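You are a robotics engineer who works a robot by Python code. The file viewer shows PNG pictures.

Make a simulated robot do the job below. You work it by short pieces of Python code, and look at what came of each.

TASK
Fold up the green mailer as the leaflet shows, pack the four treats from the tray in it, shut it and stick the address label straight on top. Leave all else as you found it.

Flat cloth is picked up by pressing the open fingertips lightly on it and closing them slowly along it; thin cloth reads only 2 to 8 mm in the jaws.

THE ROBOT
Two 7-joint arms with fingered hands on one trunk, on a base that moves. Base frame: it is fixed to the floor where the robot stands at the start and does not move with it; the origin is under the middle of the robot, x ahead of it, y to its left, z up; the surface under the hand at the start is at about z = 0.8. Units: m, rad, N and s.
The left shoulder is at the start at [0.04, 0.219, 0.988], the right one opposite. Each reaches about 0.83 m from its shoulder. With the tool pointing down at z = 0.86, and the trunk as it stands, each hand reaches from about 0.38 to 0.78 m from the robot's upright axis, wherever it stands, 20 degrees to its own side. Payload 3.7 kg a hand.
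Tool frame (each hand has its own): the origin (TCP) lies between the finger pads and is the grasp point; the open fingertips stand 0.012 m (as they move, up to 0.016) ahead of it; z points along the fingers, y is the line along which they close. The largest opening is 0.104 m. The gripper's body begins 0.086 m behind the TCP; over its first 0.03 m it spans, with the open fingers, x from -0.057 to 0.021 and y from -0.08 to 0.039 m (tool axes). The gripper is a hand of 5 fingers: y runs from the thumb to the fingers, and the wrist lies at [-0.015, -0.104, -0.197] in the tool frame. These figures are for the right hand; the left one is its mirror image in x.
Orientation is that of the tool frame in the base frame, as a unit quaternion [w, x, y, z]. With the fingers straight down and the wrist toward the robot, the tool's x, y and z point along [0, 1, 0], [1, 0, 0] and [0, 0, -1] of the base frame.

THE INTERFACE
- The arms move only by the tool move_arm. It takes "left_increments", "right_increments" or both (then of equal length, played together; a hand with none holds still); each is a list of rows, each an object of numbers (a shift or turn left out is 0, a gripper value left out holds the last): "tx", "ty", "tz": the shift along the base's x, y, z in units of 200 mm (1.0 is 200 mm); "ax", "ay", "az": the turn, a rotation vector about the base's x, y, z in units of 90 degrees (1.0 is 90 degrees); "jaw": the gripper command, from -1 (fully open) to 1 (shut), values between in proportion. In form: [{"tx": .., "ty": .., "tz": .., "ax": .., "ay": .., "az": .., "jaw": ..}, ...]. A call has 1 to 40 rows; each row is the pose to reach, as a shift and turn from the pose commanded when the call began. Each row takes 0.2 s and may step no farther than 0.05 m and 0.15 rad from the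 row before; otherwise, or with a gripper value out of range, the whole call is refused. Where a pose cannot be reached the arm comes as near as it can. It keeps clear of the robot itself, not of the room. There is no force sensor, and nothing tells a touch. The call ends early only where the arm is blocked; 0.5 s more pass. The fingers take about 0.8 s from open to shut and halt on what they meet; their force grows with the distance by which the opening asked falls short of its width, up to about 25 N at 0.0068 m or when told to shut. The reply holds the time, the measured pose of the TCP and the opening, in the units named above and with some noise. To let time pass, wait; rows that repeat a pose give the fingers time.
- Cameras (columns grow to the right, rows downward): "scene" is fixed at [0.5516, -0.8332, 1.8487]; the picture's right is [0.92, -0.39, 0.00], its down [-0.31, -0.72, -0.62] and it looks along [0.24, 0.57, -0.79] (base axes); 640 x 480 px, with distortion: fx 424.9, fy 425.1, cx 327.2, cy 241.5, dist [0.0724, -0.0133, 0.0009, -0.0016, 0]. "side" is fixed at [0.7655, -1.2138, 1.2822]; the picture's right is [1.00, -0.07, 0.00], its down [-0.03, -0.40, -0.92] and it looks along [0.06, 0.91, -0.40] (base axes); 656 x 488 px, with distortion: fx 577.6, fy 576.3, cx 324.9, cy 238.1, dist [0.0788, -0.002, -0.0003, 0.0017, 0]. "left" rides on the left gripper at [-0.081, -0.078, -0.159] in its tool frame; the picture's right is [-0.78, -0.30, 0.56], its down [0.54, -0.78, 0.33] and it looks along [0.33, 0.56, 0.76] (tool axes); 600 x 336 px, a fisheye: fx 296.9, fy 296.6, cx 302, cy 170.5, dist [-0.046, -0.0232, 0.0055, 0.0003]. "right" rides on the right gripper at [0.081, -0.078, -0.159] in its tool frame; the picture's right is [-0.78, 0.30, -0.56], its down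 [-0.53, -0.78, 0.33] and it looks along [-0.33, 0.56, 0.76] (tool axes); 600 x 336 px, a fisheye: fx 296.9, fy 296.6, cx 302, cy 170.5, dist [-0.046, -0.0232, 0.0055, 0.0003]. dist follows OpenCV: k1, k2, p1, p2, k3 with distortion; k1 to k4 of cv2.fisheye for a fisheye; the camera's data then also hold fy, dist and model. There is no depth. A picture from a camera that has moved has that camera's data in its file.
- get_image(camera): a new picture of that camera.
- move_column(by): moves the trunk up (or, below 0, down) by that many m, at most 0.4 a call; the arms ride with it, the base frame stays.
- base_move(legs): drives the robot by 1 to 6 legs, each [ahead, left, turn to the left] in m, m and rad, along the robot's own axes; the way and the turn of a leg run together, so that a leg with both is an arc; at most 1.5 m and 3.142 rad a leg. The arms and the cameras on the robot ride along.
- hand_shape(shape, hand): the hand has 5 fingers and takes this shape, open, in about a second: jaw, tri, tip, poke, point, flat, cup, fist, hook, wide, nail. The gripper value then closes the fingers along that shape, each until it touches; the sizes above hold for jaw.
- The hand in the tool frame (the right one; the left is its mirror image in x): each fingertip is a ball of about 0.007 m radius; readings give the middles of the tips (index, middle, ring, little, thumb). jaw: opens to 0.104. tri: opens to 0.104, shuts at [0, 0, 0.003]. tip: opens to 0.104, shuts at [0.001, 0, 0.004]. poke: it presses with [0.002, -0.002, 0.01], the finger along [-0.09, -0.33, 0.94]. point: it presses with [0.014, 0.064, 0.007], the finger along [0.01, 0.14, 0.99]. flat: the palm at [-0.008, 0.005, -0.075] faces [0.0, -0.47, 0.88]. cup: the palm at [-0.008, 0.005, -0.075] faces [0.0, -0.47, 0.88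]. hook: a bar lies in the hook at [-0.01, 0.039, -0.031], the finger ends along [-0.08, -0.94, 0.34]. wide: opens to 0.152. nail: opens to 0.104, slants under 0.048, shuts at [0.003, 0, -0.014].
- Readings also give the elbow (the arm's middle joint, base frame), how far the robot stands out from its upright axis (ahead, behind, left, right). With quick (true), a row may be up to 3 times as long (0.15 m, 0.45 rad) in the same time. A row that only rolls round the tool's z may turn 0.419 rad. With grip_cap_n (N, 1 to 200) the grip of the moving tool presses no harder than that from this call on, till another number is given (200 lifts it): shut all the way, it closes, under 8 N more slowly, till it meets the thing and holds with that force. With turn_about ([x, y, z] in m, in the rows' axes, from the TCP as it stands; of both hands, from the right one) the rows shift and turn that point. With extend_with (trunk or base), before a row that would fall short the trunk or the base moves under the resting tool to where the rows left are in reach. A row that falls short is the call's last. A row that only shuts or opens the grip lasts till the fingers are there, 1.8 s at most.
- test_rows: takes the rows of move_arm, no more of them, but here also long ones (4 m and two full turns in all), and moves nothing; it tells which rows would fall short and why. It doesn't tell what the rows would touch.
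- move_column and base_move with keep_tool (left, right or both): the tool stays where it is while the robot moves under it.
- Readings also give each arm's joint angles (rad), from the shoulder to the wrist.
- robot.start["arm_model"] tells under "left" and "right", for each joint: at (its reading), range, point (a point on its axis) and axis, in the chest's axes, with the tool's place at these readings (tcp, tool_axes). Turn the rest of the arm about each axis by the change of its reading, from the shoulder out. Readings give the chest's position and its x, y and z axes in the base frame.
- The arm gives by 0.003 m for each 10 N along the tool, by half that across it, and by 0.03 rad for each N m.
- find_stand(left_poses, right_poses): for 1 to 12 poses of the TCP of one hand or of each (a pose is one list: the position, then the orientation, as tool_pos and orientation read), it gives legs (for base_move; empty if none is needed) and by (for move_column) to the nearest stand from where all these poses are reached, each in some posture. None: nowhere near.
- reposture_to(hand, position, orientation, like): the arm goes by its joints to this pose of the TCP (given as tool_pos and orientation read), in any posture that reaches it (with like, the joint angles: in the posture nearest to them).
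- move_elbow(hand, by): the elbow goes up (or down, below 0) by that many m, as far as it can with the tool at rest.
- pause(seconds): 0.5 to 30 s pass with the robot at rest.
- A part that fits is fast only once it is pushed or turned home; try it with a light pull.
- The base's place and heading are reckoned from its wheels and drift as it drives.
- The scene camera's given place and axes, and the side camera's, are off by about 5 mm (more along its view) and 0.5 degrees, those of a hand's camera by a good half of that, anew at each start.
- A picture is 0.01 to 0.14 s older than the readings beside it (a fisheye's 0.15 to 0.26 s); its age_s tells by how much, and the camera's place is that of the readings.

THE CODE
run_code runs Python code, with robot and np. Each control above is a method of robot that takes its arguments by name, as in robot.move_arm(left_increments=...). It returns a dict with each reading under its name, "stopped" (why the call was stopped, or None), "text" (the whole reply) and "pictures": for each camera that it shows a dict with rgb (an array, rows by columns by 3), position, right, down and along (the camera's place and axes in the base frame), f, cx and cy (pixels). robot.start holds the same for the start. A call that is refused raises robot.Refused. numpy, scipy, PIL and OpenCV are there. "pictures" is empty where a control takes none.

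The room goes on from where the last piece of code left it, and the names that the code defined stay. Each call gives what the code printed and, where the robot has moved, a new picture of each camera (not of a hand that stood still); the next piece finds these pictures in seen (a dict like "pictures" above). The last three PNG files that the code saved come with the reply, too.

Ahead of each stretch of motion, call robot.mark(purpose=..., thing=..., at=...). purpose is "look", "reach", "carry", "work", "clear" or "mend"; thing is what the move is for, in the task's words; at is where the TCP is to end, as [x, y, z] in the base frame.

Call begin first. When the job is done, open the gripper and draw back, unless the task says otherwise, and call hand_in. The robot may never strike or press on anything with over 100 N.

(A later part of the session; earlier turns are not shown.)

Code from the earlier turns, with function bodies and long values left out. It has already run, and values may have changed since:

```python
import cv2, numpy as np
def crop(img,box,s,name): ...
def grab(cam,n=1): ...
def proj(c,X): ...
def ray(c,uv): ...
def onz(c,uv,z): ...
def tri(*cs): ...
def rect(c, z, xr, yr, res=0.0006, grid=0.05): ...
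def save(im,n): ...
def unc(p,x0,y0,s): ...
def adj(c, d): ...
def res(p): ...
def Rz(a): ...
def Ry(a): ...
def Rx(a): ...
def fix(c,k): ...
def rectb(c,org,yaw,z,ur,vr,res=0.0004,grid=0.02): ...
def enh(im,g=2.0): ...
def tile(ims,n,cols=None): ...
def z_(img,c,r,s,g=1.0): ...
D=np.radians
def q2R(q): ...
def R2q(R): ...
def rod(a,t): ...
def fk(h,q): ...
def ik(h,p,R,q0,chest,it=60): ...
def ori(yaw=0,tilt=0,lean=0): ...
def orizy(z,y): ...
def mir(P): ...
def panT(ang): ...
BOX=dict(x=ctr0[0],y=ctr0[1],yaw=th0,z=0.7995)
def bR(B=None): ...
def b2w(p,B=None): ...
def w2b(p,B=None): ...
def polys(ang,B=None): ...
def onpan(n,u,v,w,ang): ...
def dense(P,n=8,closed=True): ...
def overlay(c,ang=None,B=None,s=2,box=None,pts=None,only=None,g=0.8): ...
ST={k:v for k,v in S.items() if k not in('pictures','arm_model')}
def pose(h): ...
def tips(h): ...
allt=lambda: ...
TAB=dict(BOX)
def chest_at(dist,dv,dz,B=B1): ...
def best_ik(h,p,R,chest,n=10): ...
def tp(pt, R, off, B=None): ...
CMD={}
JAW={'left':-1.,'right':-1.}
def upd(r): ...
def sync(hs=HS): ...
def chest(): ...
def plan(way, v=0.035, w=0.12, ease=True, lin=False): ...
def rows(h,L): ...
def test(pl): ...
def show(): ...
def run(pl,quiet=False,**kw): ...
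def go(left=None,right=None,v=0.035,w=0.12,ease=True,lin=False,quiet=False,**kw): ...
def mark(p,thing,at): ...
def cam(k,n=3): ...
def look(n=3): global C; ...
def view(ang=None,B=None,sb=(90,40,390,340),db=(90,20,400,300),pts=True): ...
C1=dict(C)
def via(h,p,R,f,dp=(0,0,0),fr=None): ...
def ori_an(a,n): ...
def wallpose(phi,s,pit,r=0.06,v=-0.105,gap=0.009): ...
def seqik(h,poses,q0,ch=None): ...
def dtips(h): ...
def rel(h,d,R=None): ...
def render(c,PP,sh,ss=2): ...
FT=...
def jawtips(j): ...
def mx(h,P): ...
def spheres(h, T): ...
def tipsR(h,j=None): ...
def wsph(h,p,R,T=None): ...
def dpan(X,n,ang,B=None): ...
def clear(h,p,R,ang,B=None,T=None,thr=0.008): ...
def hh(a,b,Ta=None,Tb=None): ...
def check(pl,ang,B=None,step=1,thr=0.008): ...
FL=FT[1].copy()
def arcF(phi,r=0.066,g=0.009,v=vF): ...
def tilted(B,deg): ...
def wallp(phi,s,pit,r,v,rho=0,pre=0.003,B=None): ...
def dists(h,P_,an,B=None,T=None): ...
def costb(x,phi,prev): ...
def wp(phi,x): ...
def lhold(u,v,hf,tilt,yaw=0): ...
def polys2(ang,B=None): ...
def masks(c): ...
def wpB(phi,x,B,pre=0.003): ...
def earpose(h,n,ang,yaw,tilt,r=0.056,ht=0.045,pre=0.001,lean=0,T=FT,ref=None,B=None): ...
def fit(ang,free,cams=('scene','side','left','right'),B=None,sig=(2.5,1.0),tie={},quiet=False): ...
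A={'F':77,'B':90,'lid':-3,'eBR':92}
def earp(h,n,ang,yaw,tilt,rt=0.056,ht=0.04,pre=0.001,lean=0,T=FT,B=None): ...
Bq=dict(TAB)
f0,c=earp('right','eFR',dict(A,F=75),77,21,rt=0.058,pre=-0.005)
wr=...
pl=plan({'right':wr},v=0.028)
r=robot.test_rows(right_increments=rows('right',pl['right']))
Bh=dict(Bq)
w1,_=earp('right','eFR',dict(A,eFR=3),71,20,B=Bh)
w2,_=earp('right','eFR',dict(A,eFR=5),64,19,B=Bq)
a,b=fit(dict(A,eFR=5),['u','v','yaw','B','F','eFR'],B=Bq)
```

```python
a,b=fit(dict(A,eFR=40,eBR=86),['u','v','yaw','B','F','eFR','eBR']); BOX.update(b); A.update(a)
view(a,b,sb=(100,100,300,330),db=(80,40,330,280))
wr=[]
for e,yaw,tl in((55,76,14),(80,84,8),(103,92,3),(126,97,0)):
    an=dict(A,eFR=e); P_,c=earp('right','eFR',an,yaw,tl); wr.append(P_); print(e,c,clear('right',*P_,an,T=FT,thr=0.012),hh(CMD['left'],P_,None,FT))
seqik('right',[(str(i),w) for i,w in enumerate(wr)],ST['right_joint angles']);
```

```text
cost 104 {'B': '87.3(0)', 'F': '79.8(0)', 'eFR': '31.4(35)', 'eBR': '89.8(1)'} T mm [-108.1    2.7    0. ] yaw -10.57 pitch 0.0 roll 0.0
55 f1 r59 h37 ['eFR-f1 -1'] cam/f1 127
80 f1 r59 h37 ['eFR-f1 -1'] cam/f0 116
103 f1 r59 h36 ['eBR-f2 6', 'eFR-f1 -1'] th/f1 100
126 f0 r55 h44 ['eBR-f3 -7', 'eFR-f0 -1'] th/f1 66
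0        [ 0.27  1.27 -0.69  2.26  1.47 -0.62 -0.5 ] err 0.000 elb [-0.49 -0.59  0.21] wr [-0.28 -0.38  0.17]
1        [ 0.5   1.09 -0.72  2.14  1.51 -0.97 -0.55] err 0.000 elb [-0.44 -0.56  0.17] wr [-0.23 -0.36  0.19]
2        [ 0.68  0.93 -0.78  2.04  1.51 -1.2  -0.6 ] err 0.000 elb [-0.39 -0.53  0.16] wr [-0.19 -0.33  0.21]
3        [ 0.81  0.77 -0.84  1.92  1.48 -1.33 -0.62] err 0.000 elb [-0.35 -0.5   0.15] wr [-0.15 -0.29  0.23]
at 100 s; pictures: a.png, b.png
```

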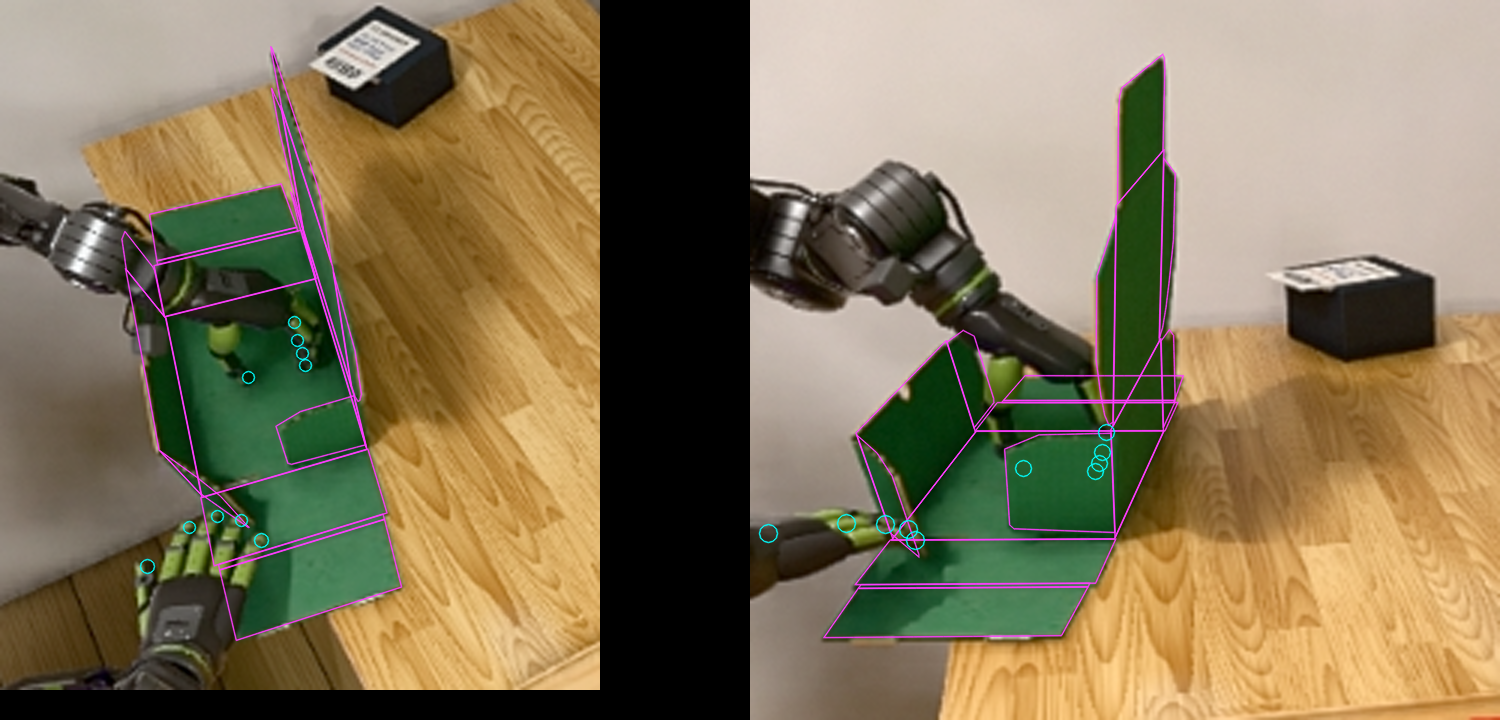

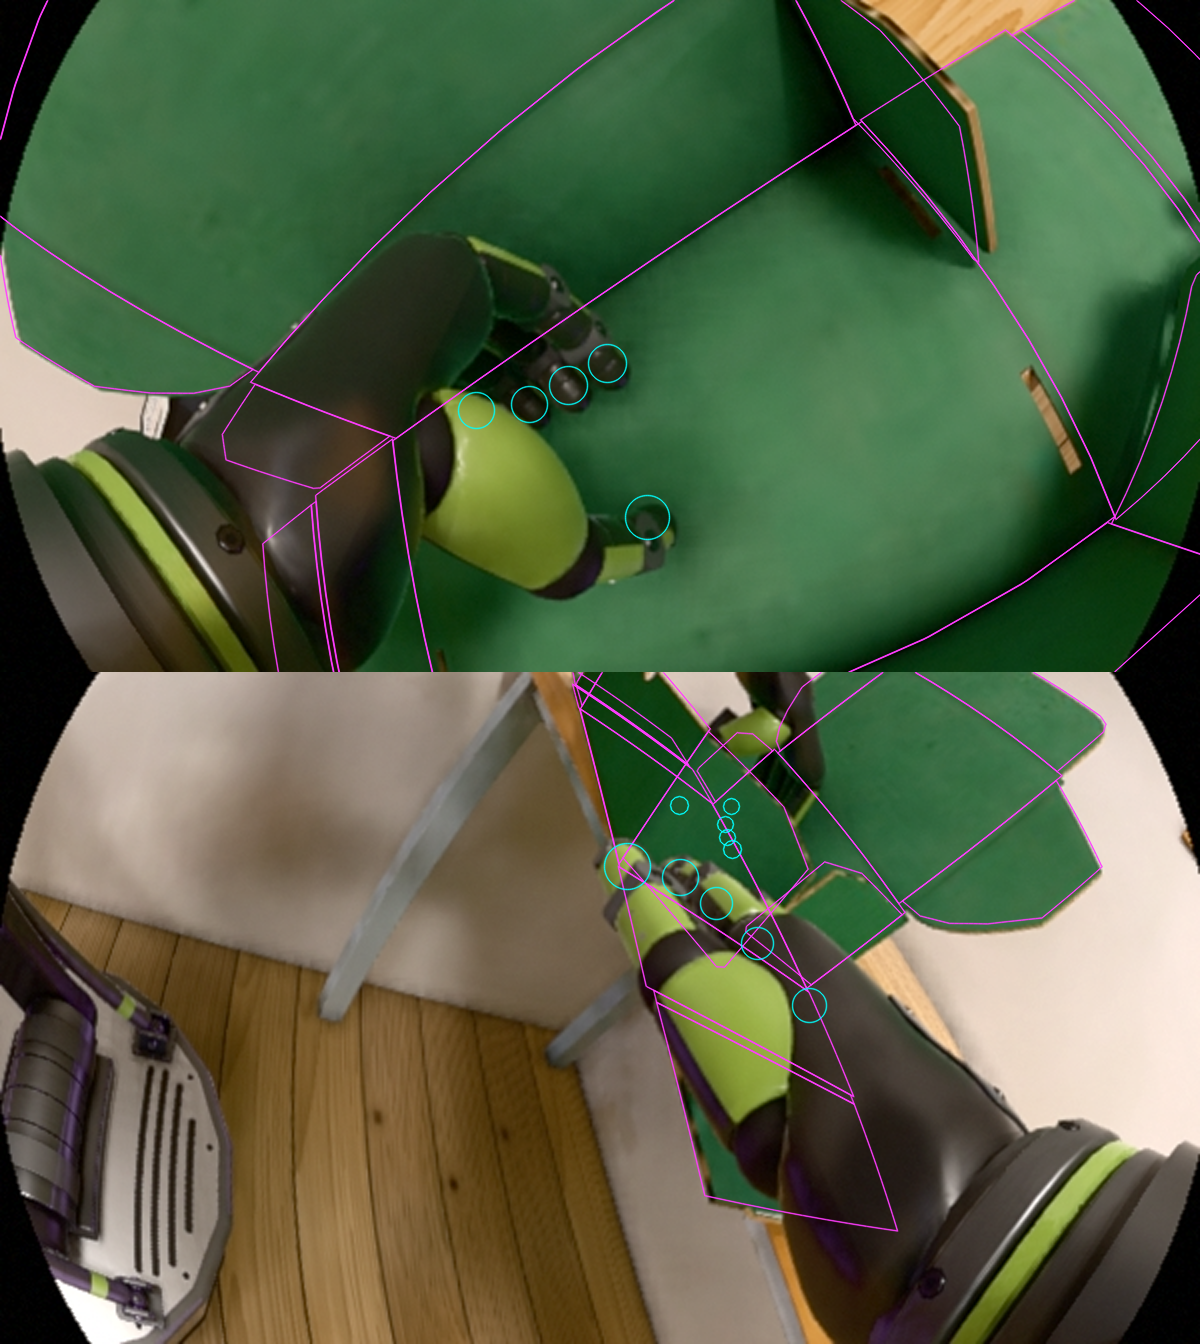

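```python
mark('work','front right ear of the green mailer',wr[-1][0])
go(left=[rel('left',[0,0,-0.0015])]*4,right=wr,v=0.02,w=0.1); dtips('right')
look(1); save(overlay(C['left'],dict(A,eFR=126)),'a.png')
# wall and floor line
c=C1['right']; save(cv2.resize(C['right']['rgb'],None,fx=2,fy=2),'b.png')
```

```text
left box [16.236   1.7207 13.6   ] err mm [-0.0882 -2.515   4.1   ] rot [ 0.33 -0.15  0.21] gap 0.0449 q [ 0.87  0.51 -1.07  1.99  0.48 -1.55  1.  ] elbowT [-0.302  0.294  0.132]
right box [ -18.4233 -192.0586   29.4   ] err mm [-0.7252  0.9228  0.1618] rot [-0.12  0.11 -0.21] gap 0.0965 q [ 0.81  0.78 -0.84  1.92  1.49 -1.32 -0.62] elbowT [-0.348 -0.495  0.155]
t 102.0 chest [0.0509, -0.0009, 1.1099]
right tip shifts mm
 [[-0.5, 0.0, 0.1], [-1.2, 2.0, -2.6], [-0.7, 1.8, -2.8], [1.5, 0.6, 1.1], [1.3, -0.4, 0.2]] 
 tips box mm [[-41.5, -98.0, 53.8], [-19.2, -86.8, 47.2], [3.6, -91.6, 53.2], [25.8, -111.5, 64.8], [-65.8, -140.6, 76.3]]
at 102 s; pictures: scene, right, side, a.png, b.png
```

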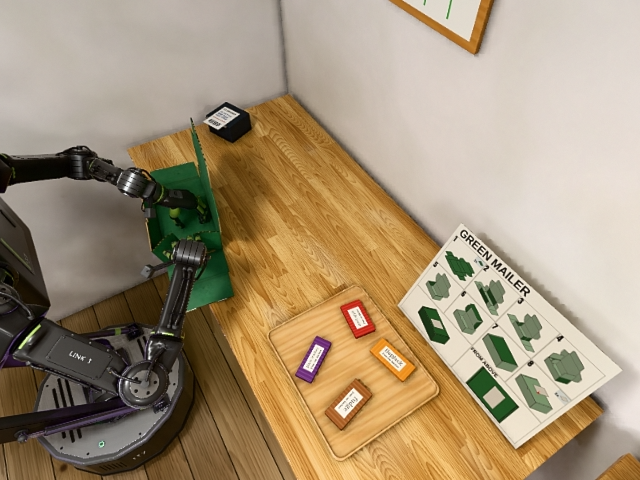

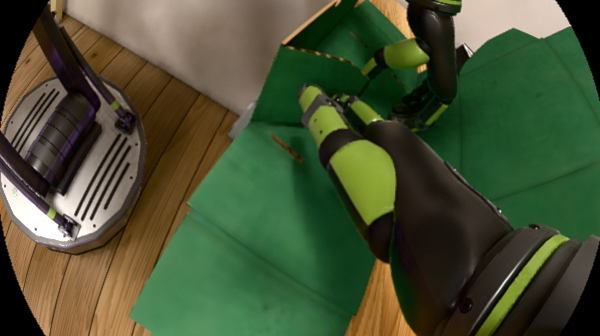

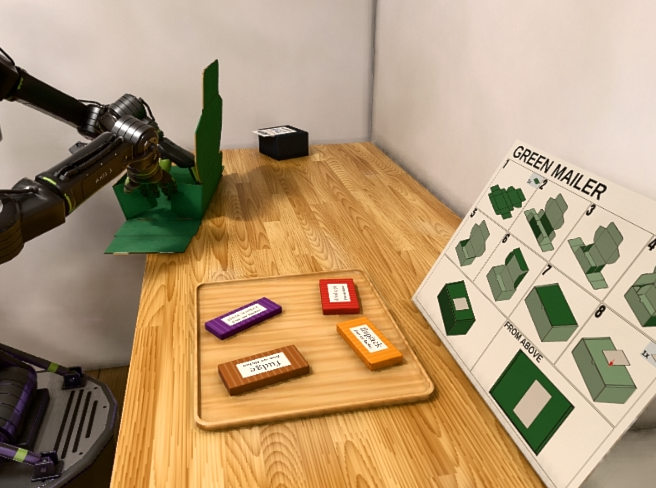

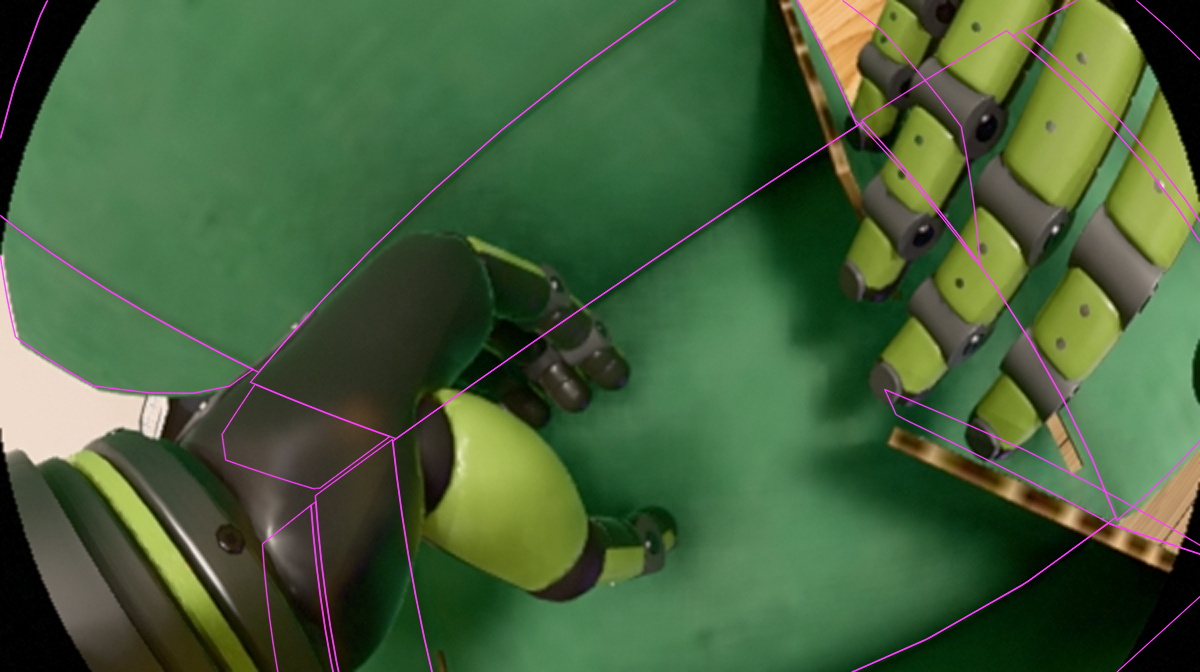

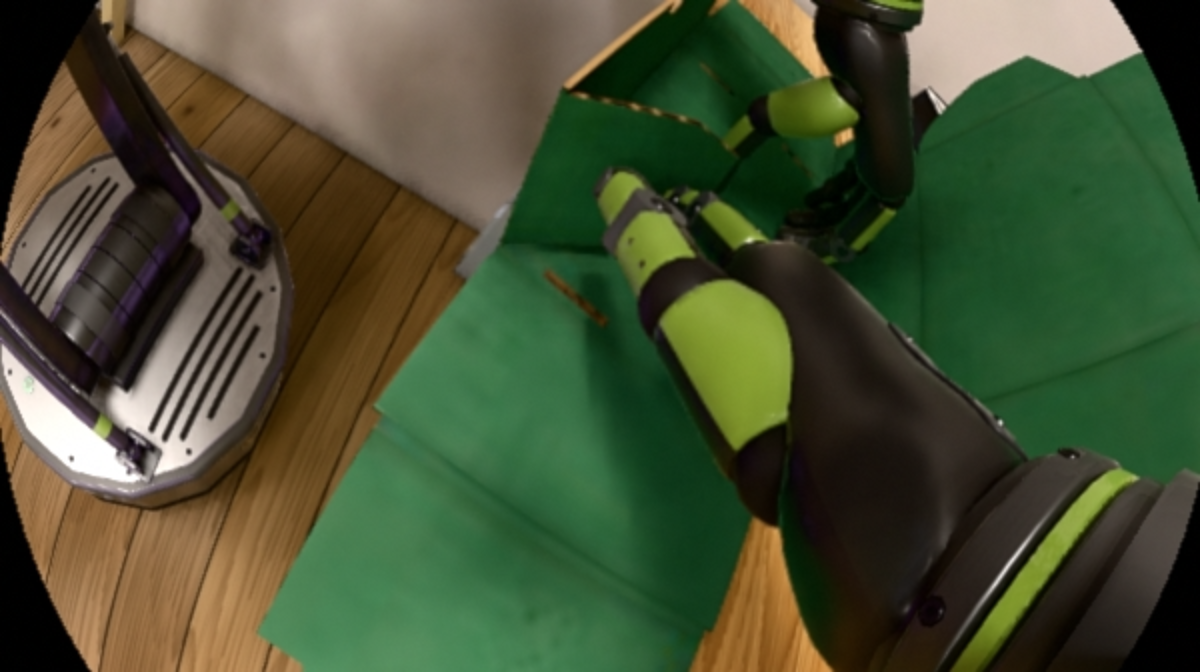

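```python
print('wall',w2b(onz(C['right'],[(67.5,15),(237,114)],0.0),TAB))
A.update(eFR=86,eBR=85,F=76)
def fw(r,v,w=0): return onpan('F',-81-r,v,w,A)
Rp=ori(0,10)
wl=[tp([0.012,0.012,0.05],ori(0,2),[0,0,0])+(0.2,),tp([-0.03,0.03,0.106],ori(0,6),[0,0,0])+(0.25,),tp(fw(108,42),Rp,[0,0,0])+(0.25,),tp(fw(58,42),Rp,[0,0,0])+(0.25,)]
wr=[tp([-0.02,-0.14,0.052],ori(92,0),FL),tp([-0.02,-0.185,0.08],ori(80,0),FL),tp([-0.01,-0.20,0.13],ori(65,0),FL),tp([0.0,-0.19,0.16],ori(50,0),FL)]
pl=plan({'left':wl,'right':wr},v=0.025); check(pl,A,step=1)
r=robot.test_rows(**{h+'_increments':rows(h,L) for h,L in pl.items()}); print(r['text'][:250])
```

```text
wall [[-1.1698  0.5062 -0.8015]
 [-0.1328  0.5157 -0.8015]]
0 th/f1 85  l:['base-f1 6', 'B-f1 7'] r:['eBR-f3 -6', 'eFR-f0 -7']
1 th/f1 116  l:[] r:['eBR-f2 -5', 'eFR-f1 -6']
2 th/f1 142  l:[] r:['eFR-f1 6']
3 th/f1 168  l:[] r:[]
4 f0/f1 188  l:[] r:[]
5 f0/f1 199  l:[] r:[]
6 cam/th 205  l:[] r:[]
7 cam/th 212  l:[] IK0.025 r:[]
8 cam/th 216  l:[] IK0.055 r:[]
9 cam/th 205  l:[] IK0.054 r:[]
10 cam/th 182  l:[] IK0.037 r:[]
11 cam/th 171  l:[] IK0.022 r:[] IK0.010
left hand would fall short: row 8, 9, 10, 11, 12 (row 8: joint 4 at its end (1 is at the shoulder); short by 0.011 m and 0.017 rad; the last pose is in reach with the trunk moved by 0.05 m; with extend_with the robot looks for a place from which the
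at 102 s; pictures: scene, side
```

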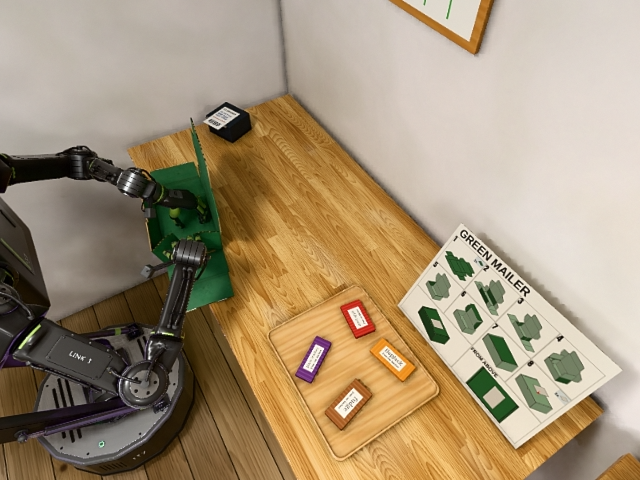

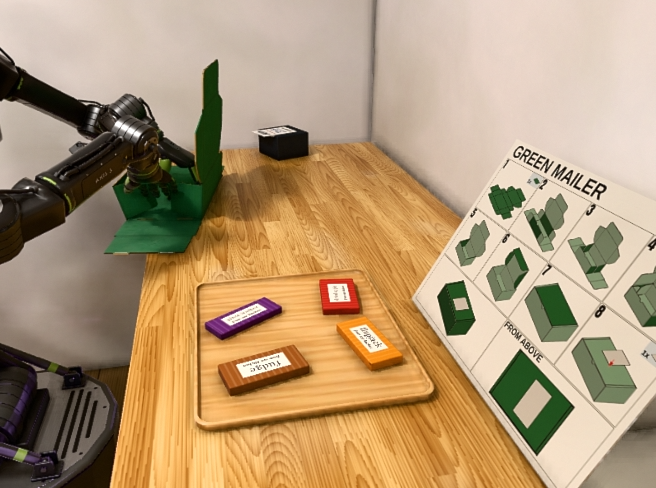

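```python
wl=[tp([0.012,0.008,0.04],ori(0,0),[0,0,0])+(0.2,),tp([0.005,0.04,0.105],ori(-12,0),[0,0,0])+(0.0,),tp([-0.02,0.12,0.135],ori(-35,0),[0,0,0])+(-0.5,),tp([-0.035,0.21,0.14],ori(-55,0),[0,0,0])+(-1,)]
wr=[tp([-0.02,-0.14,0.052],ori(92,0),FL),tp([-0.02,-0.18,0.085],ori(80,0),FL),tp([0.0,-0.14,0.14],ori(62,0),FL),tp([0.02,-0.03,0.155],ori(45,0),FL)]
pl=plan({'left':wl,'right':wr},v=0.03); check(pl,A,step=1)
r=robot.test_rows(**{h+'_increments':rows(h,L) for h,L in pl.items()}); print(r['text'][:250])
```

```text
0 th/f1 87  l:['base-f1 4', 'B-f1 7', 'table-f1 6'] r:['eBR-f3 -8', 'eFR-f0 -8']
1 th/f1 119  l:[] r:['eBR-f2 -1', 'eFR-f1 -7']
2 th/f1 149  l:[] r:[]
3 f0/f1 180  l:[] r:[]
4 f0/f1 201  l:[] r:[]
5 f0/f1 210  l:[] r:[]
6 f0/f1 212  l:[] r:[]
7 f0/f1 213  l:[] r:[]
8 f0/f0 212  l:[] r:[]
9 f0/f0 207  l:[] r:[]
10 f0/f0 199  l:[] r:[]
11 f0/f0 187  l:[] r:[]
12 f0/f0 172  l:[] r:[]
13 f0/f0 165  l:[] r:[]
every row is in reach
left fingertips at the last pose, as now bent (base frame): [[0.477, 0.316, 0.939], [0.492, 0.324, 0.939], [0.507, 0.333, 0.942], [0.52, 0.339, 0.955], [0.451, 0.368, 0.94]]
right fingertips at the last pose, as now bent (base f
at 102 s; pictures: scene, side
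```

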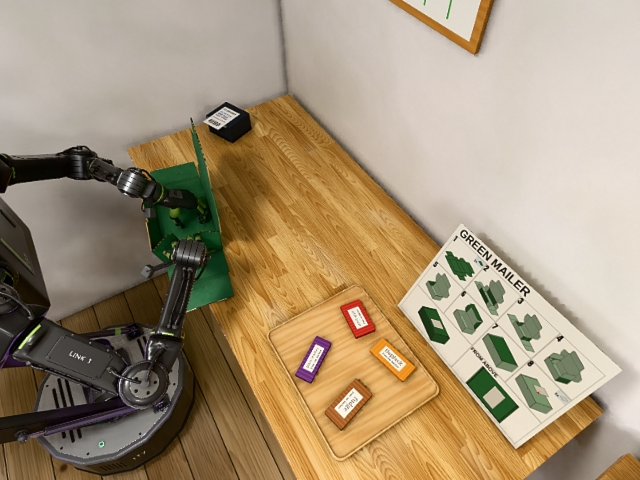

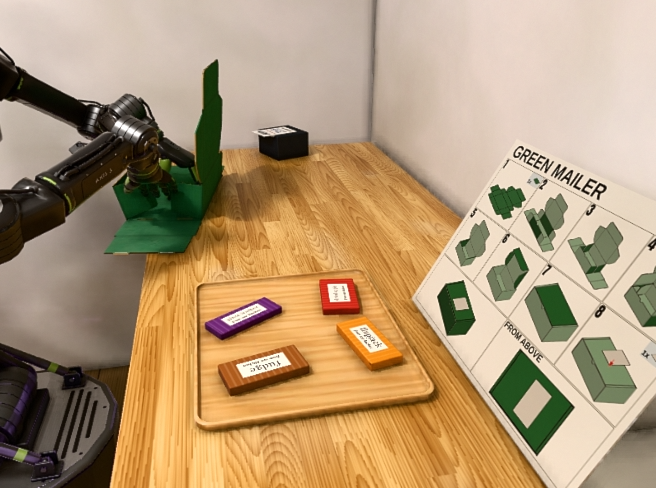

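```python
wl=[tp([0.012,0.006,0.035],ori(0,0),[0,0,0])+(0.1,),tp([0.012,0.015,0.07],ori(-3,0),[0,0,0])+(-0.2,),tp([0.008,0.035,0.11],ori(-8,0),[0,0,0])+(-0.6,),tp([0.0,0.07,0.13],ori(-15,0),[0,0,0])+(-1,)]
wr[-1]=tp([0.02,-0.08,0.155],ori(50,0),FL)
mark('clear','green mailer',wl[-1][0])
go(left=wl,right=wr,v=0.03)
def drive(legs,**kw):
    p0=np.array(ST['robot x, y, heading']); r=robot.base_move(legs=legs,**kw); upd(r); sync(); print('base',p0,'->',ST['robot x, y, heading'])
def column(by,**kw): r=robot.move_column(by=by,**kw); upd(r); sync()
def shape(h,s): r=robot.hand_shape(shape=s,hand=h); upd(r); JAW[h]=-1.
mark('reach','front wall of the green mailer',b2w(fw(58,-42)))
drive([[-0.05,-0.085,0]]); column(0.05)
shape('right','jaw'); shape('left','flat'); sync(); show()
look(2); a,b=fit(A,['u','v','yaw','B','F','eFR','eBR'],('scene','side')); fit(a,['u','v','yaw','B','F','eFR','eBR'],('left','right'),B=b); view(a,b,sb=(100,100,300,330),db=(80,40,330,280))
```

```text
left box [ -1.542   68.2852 131.9   ] err mm [-1.542  -1.7148  1.9   ] rot [ 0.21 -0.27 -0.2 ] gap 0.0982 q [ 1.02  0.73 -0.81  2.09  0.96 -1.56  0.6 ] elbowT [-0.311  0.356  0.19 ]
right box [ -56.4605 -152.8951  137.6   ] err mm [0.6007 1.2076 1.3   ] rot [-0.03  0.25  0.37] gap 0.0 q [ 1.04  0.66 -0.86  2.35  1.04 -1.63  0.68] elbowT [-0.295 -0.466  0.186]
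t 104.9 chest [0.052, 0.0016, 1.1087]
base [0.0498 0.0002 0.15  ] -> [0.0177, -0.0914, 0.144]
left box [-34.4626 -22.6508 181.3   ] err mm [0. 0. 0.] rot [0. 0. 0.] gap 0.0001 q [ 1.02  0.73 -0.81  2.09  0.97 -1.56  0.6 ] elbowT [-0.359  0.272  0.242]
right box [ -89.3696 -244.1309  186.5   ] err mm [0. 0. 0.] rot [0. 0. 0.] gap 0.0965 q [ 1.03  0.66 -0.86  2.35  1.04 -1.63  0.69] elbowT [-0.348 -0.552  0.237]
t 109.6 chest [0.0162, -0.09, 1.159]
cost 57 {'B': '84.6(0)', 'F': '74.8(0)', 'eFR': '86.0(35)', 'eBR': '85.0(35)'} T mm [-111.9    3.8    0. ] yaw -11.36 pitch 0.0 roll 0.0
cost 14 {'B': '84.7(0)', 'F': '74.0(0)', 'eFR': '87.3(26)', 'eBR': '78.7(2)'} T mm [-111.     5.8    0. ] yaw -11.72 pitch 0.0 roll 0.0
at 110 s; pictures: scene, right, left, side, a.png, b.png
```

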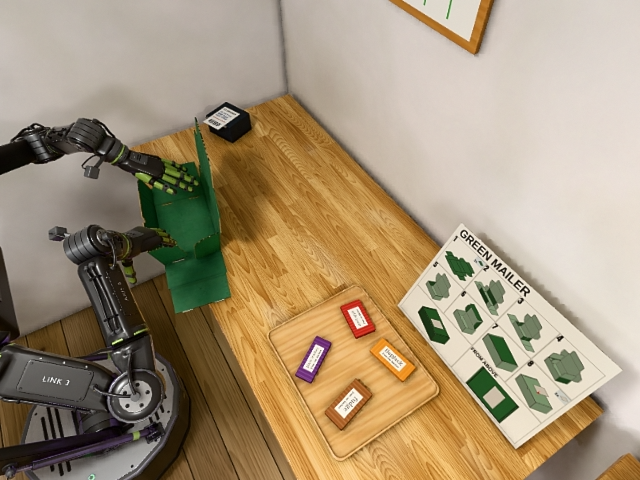

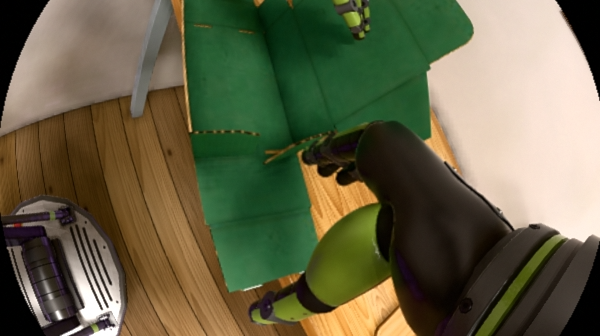

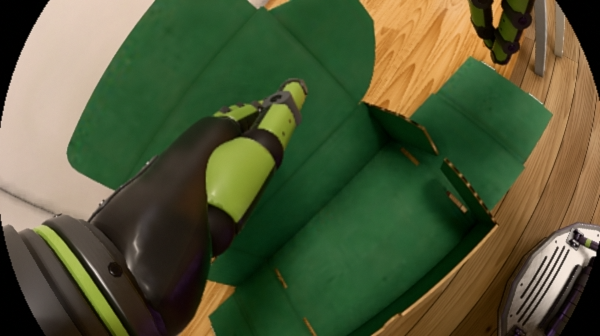

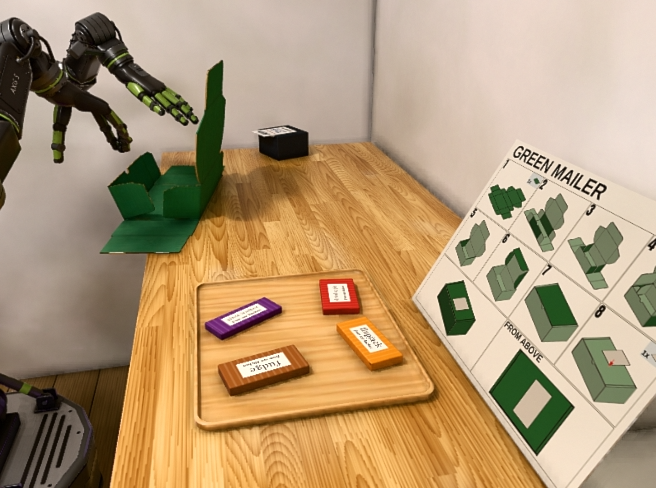

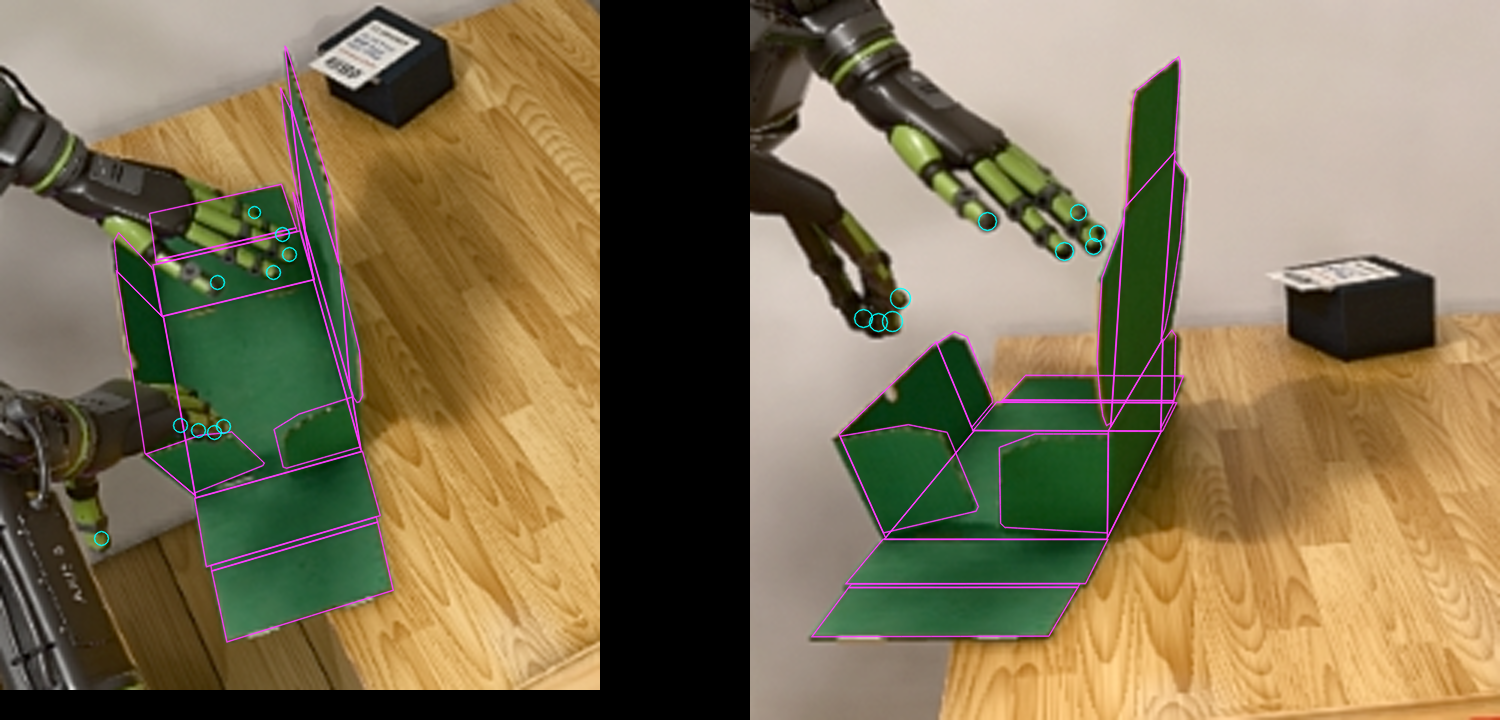

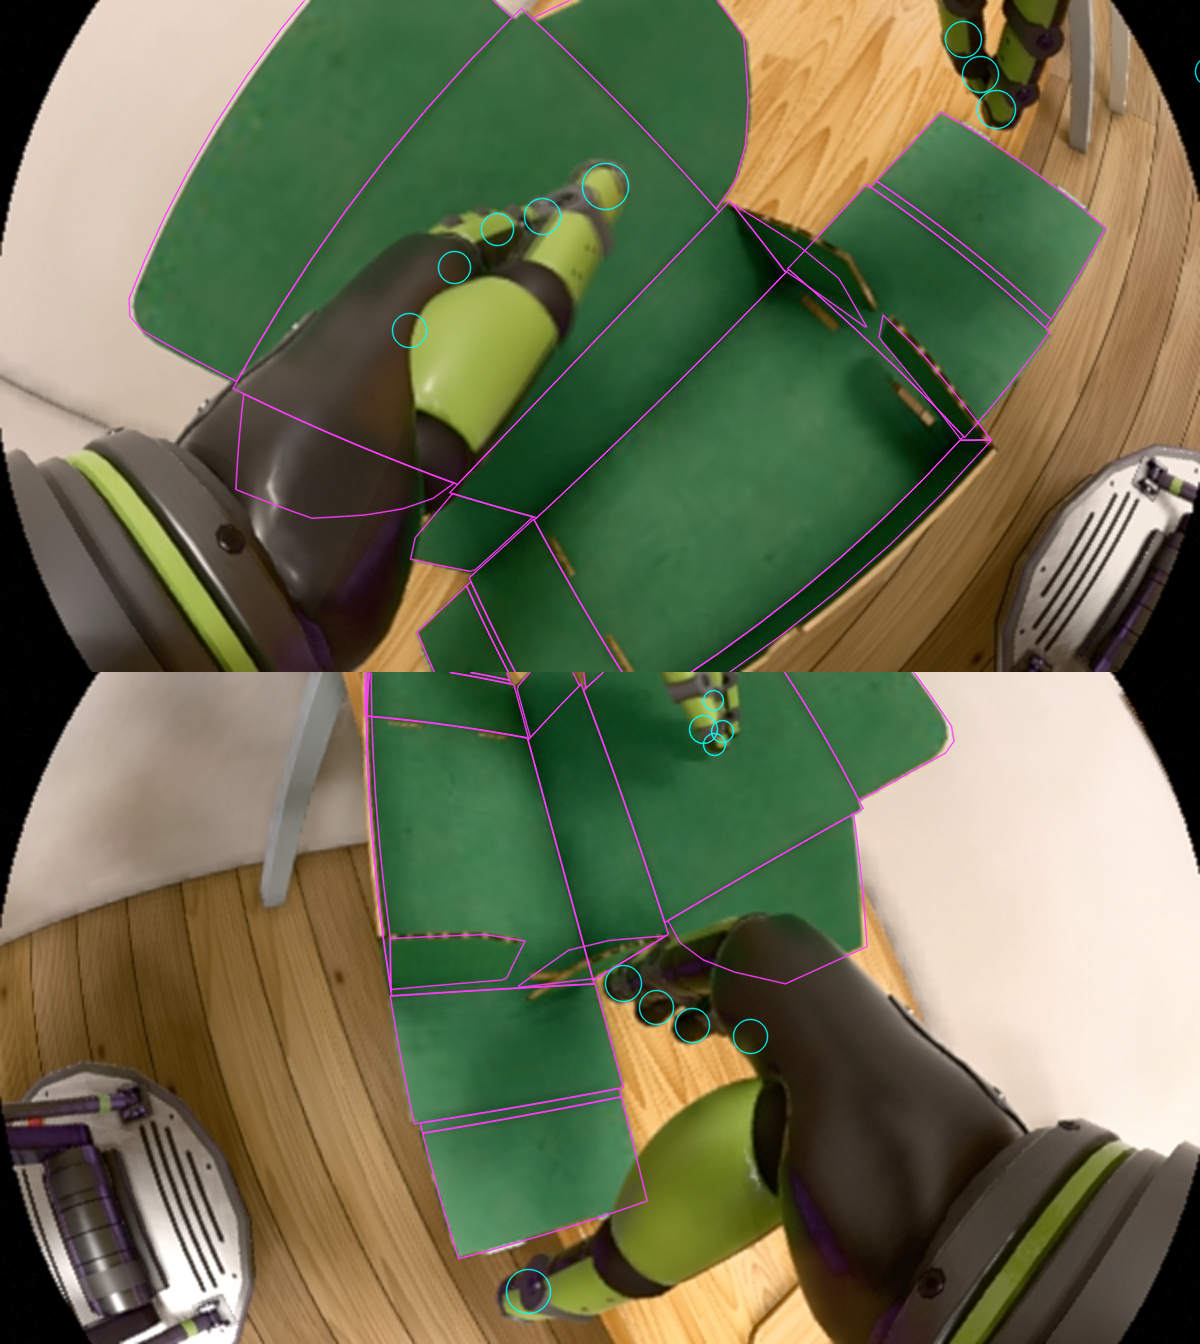

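```python
BOX.update(b); BOX['x'],BOX['y']=b2w([-0.1114,0.005,0],TAB)[:2]; A.update(B=85,F=74,eFR=86,eBR=76,lid=-3)
FLL=mx('left',FL)
Bn=dict(TAB); Bn['x'],Bn['y']=b2w([-0.104,-0.025,0],TAB)[:2]
Rp=ori(0,14)
wr=[tp([-0.10,-0.15,0.165],ori(28,6),[0,0,0])+(-0.5,),tp([-0.112,-0.06,0.125],ori(5,12),[0,0,0])+(0.1,),tp(fw(100,-42),Rp,[0,0,0])+(0.2,),tp(fw(60,-42),Rp,[0,0,0])+(0.2,)]
wl=[tp([0.02,0.06,0.19],ori(-35,0),FLL),tp([0.0,0.17,0.17],ori(-55,0),FLL),tp([0.04,0.25,0.11],ori(-72,0),FLL,Bn),tp([0.09,0.265,0.06],ori(-85,0),FLL,Bn)]
pl=plan({'left':wl,'right':wr},v=0.035); check(pl,A,step=1)
r=robot.test_rows(**{h+'_increments':rows(h,L) for h,L in pl.items()}); print(r['text'][:250])
seqik('left',[(str(i),w) for i,w in enumerate(wl)],ST['left_joint angles']);
```

```text
0 th/f0 116  l:[] r:[]
1 th/f0 121  l:[] r:[]
2 th/f0 129  l:[] r:[]
3 th/f0 140  l:[] r:[]
4 th/f0 152  l:[] r:[]
5 th/f0 165  l:[] r:[]
6 th/f0 178  l:[] r:[]
7 f0/f0 193  l:[] r:[]
8 f0/f0 208  l:[] r:[]
9 th/cam 219  l:[] r:[]
10 th/cam 233  l:[] r:[]
11 th/cam 247  l:[] r:[]
12 th/cam 267  l:[] IK0.044 r:[]
13 f0/f0 285  l:[] IK0.150 r:[]
14 f0/f0 291  l:[] IK0.192 r:[]
left hand would fall short: row 13, 14, 15 (row 13: the arm is stretched; short by 0.007 m and 0.017 rad; no clear posture reaches the last pose from here; it does with the base 0.071 m ahead and 0.071 to the left and the trunk moved by -0.15; it doe
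0        [ 0.82  1.16 -0.6   1.93  1.52 -1.27 -0.21] err 0.000 elb [-0.46  0.36  0.28] wr [-0.22  0.21  0.37]
1        [ 0.91  1.1  -0.59  1.29  1.77 -1.55 -1.09] err 0.000 elb [-0.44  0.35  0.28] wr [-0.16  0.37  0.35]
2        [ 1.04  0.94 -0.65  0.79  1.67 -1.65 -1.52] err 0.000 elb [-0.4   0.32  0.27] wr [-0.13  0.43  0.29]
3        [ 1.42  0.55 -0.78  0.33  1.42 -1.64 -2.2 ] err 0.192 elb [-0.3   0.22  0.33] wr [-0.02  0.33  0.34]
at 112 s; pictures: scene, side
```

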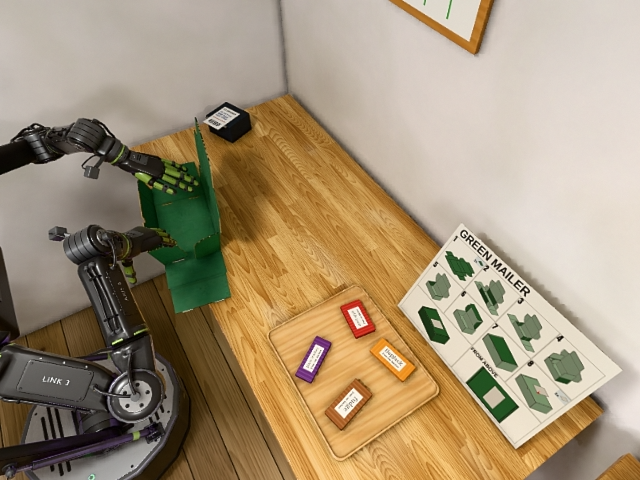

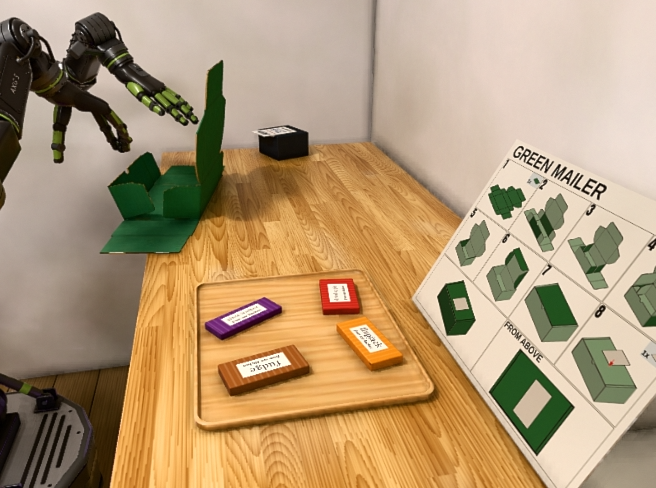

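```python
print('tray',w2b(onz(C['scene'],[(268,333),(357,286),(442,392),(338,461)],0.815),TAB))
Bn=dict(TAB); Bn['x'],Bn['y']=b2w([-0.106,-0.105,0],TAB)[:2]; Bn['yaw']=TAB['yaw']+D(1)
print(w2b(polys(A,Bn)['iR'],TAB))
q=ST['left_joint angles']
for n,L_ in (('eBL',((-3,-72,0),(20,-70,0),(45,-68,0),(70,-64,0),(95,-60,0),(130,-52,0))),('eFL',((-3,-62,18),(25,-66,17),(55,-76,14),(80,-84,8),(103,-92,3),(130,-97,0)))):
  for e,yaw,tl in L_:
    an=dict(A,**{n:e}); P_,c=earp('left',n,an,yaw,tl,rt=0.06,B=Bn); print(n,e,c,clear('left',*P_,an,Bn,T=FT,thr=0.012),w2b(P_[0]+P_[1]@FLL,Bn).round(3))
    q=seqik('left',[(str(e),P_)],q)[0]
```

```text
tray [[-0.0603 -0.4661  0.0135]
 [ 0.2192 -0.4705  0.0135]
 [ 0.2253 -0.8204  0.0135]
 [-0.0656 -0.813   0.0135]]
[[-0.1802 -0.3248  0.    ]
 [-0.0242 -0.3221  0.    ]
 [-0.0253 -0.4026  0.    ]
 [-0.1763 -0.4053  0.    ]]
eBL -3 f0 r63 h77 ['eBL-f0 -1'] [0.139 0.133 0.034]
-3       [ 1.06  0.56 -0.84  0.75  1.58 -1.32 -1.29] err 0.000 elb [-0.33  0.22  0.24] wr [-0.03  0.23  0.21]
eBL 20 th r62 h62 ['eBL-th -6'] [0.134 0.154 0.035]
20       [ 1.03  0.62 -0.82  0.81  1.59 -1.31 -1.27] err 0.000 elb [-0.34  0.24  0.23] wr [-0.05  0.25  0.21]
eBL 45 f0 r63 h41 ['eBL-f0 -1'] [0.07  0.174 0.04 ]
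45       [ 0.82  0.87 -0.77  1.26  1.64 -1.25 -1.07] err 0.000 elb [-0.41  0.3   0.22] wr [-0.12  0.27  0.22]
eBL 70 f0 r63 h41 ['eBL-f0 -1'] [0.053 0.155 0.042]
70       [ 0.74  0.94 -0.77  1.47  1.6  -1.15 -0.87] err 0.000 elb [-0.43  0.32  0.22] wr [-0.15  0.24  0.22]
eBL 95 f1 r57 h39 ['eBL-f1 -1'] [0.028 0.128 0.044]
95       [ 0.67  1.01 -0.78  1.69  1.5  -1.04 -0.63] err 0.000 elb [-0.45  0.33  0.23] wr [-0.19  0.21  0.22]
eBL 130 f1 r57 h39 ['eBL-f1 -1'] [0.036 0.095 0.043]
130      [ 0.67  0.96 -0.84  1.81  1.28 -0.99 -0.28] err 0.000 elb [-0.44  0.32  0.22] wr [-0.2   0.16  0.22]
eFL -3 f2 r61 h35 ['eFL-f2 -1'] [-0.115  0.168  0.028]
-3       [-0.14  1.43 -0.55  1.89  2.51 -0.48 -1.68] err 0.000 elb [-0.57  0.38  0.3 ] wr [-0.34  0.29  0.13]
eFL 25 f2 r63 h34 ['eFL-f2 -1'] [-0.087  0.169  0.036]
25       [ 0.1   1.33 -0.62  1.78  2.3  -0.67 -1.49] err 0.000 elb [-0.55  0.37  0.28] wr [-0.3   0.29  0.15]
eFL 55 f1 r62 h36 ['eFL-f1 -1'] [-0.046  0.168  0.047]
55       [ 0.45  1.13 -0.68  1.53  2.08 -1.06 -1.4 ] err 0.000 elb [-0.5   0.35  0.23] wr [-0.22  0.3   0.17]
eFL 80 f1 r63 h36 ['eFL-f1 -1'] [-0.032  0.144  0.051]
80       [ 0.67  1.01 -0.77  1.45  1.91 -1.25 -1.34] err 0.000 elb [-0.45  0.33  0.23] wr [-0.17  0.27  0.2 ]
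eFL 103 f1 r63 h35 ['eFL-f1 -1'] [-0.03   0.119  0.052]
103      [ 0.82  0.9  -0.84  1.39  1.8  -1.38 -1.33] err 0.000 elb [-0.41  0.31  0.23] wr [-0.13  0.23  0.22]
eFL 130 f0 r57 h45 ['eFL-f0 -1'] [-0.026  0.082  0.053]
130      [ 0.9   0.79 -0.9   1.37  1.72 -1.44 -1.3 ] err 0.000 elb [-0.38  0.28  0.22] wr [-0.11  0.19  0.23]
at 112 s; pictures: none, as the robot has not moved
```

```python
def eart(h,n,ang,yaw,tilt,r,ht,fi,gap=0.0085,B=None):
    s=1 if n[-1]=='L' else -1; f=1 if n[1]=='B' else -1
    return tp(onpan(n,f*(81+ht*1000),s*(125.5+r*1000),-gap*1000,ang),ori(yaw,tilt),mx(h,FT[fi]),B)
q=ST['left_joint angles']
for e,yaw,r_ in((-8,-78,0.064),(15,-76,0.063),(40,-72,0.063)):
    an=dict(A,eBL=e); P_=eart('left','eBL',an,yaw,0,r_,0.04,0,B=Bn); print(e,clear('left',*P_,an,Bn,T=FT,thr=0.015)); q=seqik('left',[(str(e),P_)],q)[0]
wl=[tp([0.03,0.04,0.185],ori(-28,0),FLL),tp([0.01,0.10,0.18],ori(-42,0),FLL),tp([0.0,0.14,0.16],ori(-55,0),FLL),tp([0.0,0.15,0.135],ori(-62,0),FLL)]
pl=plan({'left':wl,'right':wr},v=0.035); check(pl,A,step=2)
mark('reach','front wall of the green mailer',wr[-1][0])
run(pl)
look(1); view(A,sb=(100,100,300,330),db=(80,40,330,280))
```

```text
-8 ['eBL-f0 -6']
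-8       [ 1.18  0.5  -0.83  0.37  1.6  -1.46 -1.64] err 0.000 elb [-0.31  0.21  0.26] wr [-0.03  0.29  0.21]
15 ['eBL-f0 -1']
15       [ 1.01  0.68 -0.8   0.8   1.64 -1.41 -1.41] err 0.000 elb [-0.35  0.26  0.24] wr [-0.06  0.28  0.22]
40 ['eBL-f0 -0']
40       [ 0.87  0.82 -0.77  1.13  1.65 -1.32 -1.19] err 0.000 elb [-0.39  0.29  0.22] wr [-0.1   0.27  0.22]
0 th/f0 114  l:[] r:[]
2 th/f0 118  l:[] r:[]
4 cam/cam 112  l:[] r:[]
6 cam/cam 102  l:[] r:[]
8 cam/cam 153  l:[] r:[]
10 th/cam 163  l:[] r:[]
left box [-59.0682 238.5078 117.1   ] err mm [0.9022 0.0024 0.8   ] rot [-0.08 -0.14  0.29] gap 0.0001 q [ 0.89  1.02 -0.6   1.25  1.74 -1.56 -1.2 ] elbowT [-0.432  0.337  0.259]
right box [-98.1226 -42.817   59.7   ] err mm [-0.5843 -0.817   2.0243] rot [-0.03 -0.05 -0.11] gap 0.0411 q [ 1.16 -0.18 -1.69  1.67  0.34 -1.96  1.91] elbowT [-0.291 -0.294  0.235]
t 115.3 chest [0.0153, -0.0869, 1.1585]
at 115 s; pictures: scene, right, left, side, a.png, b.png
```

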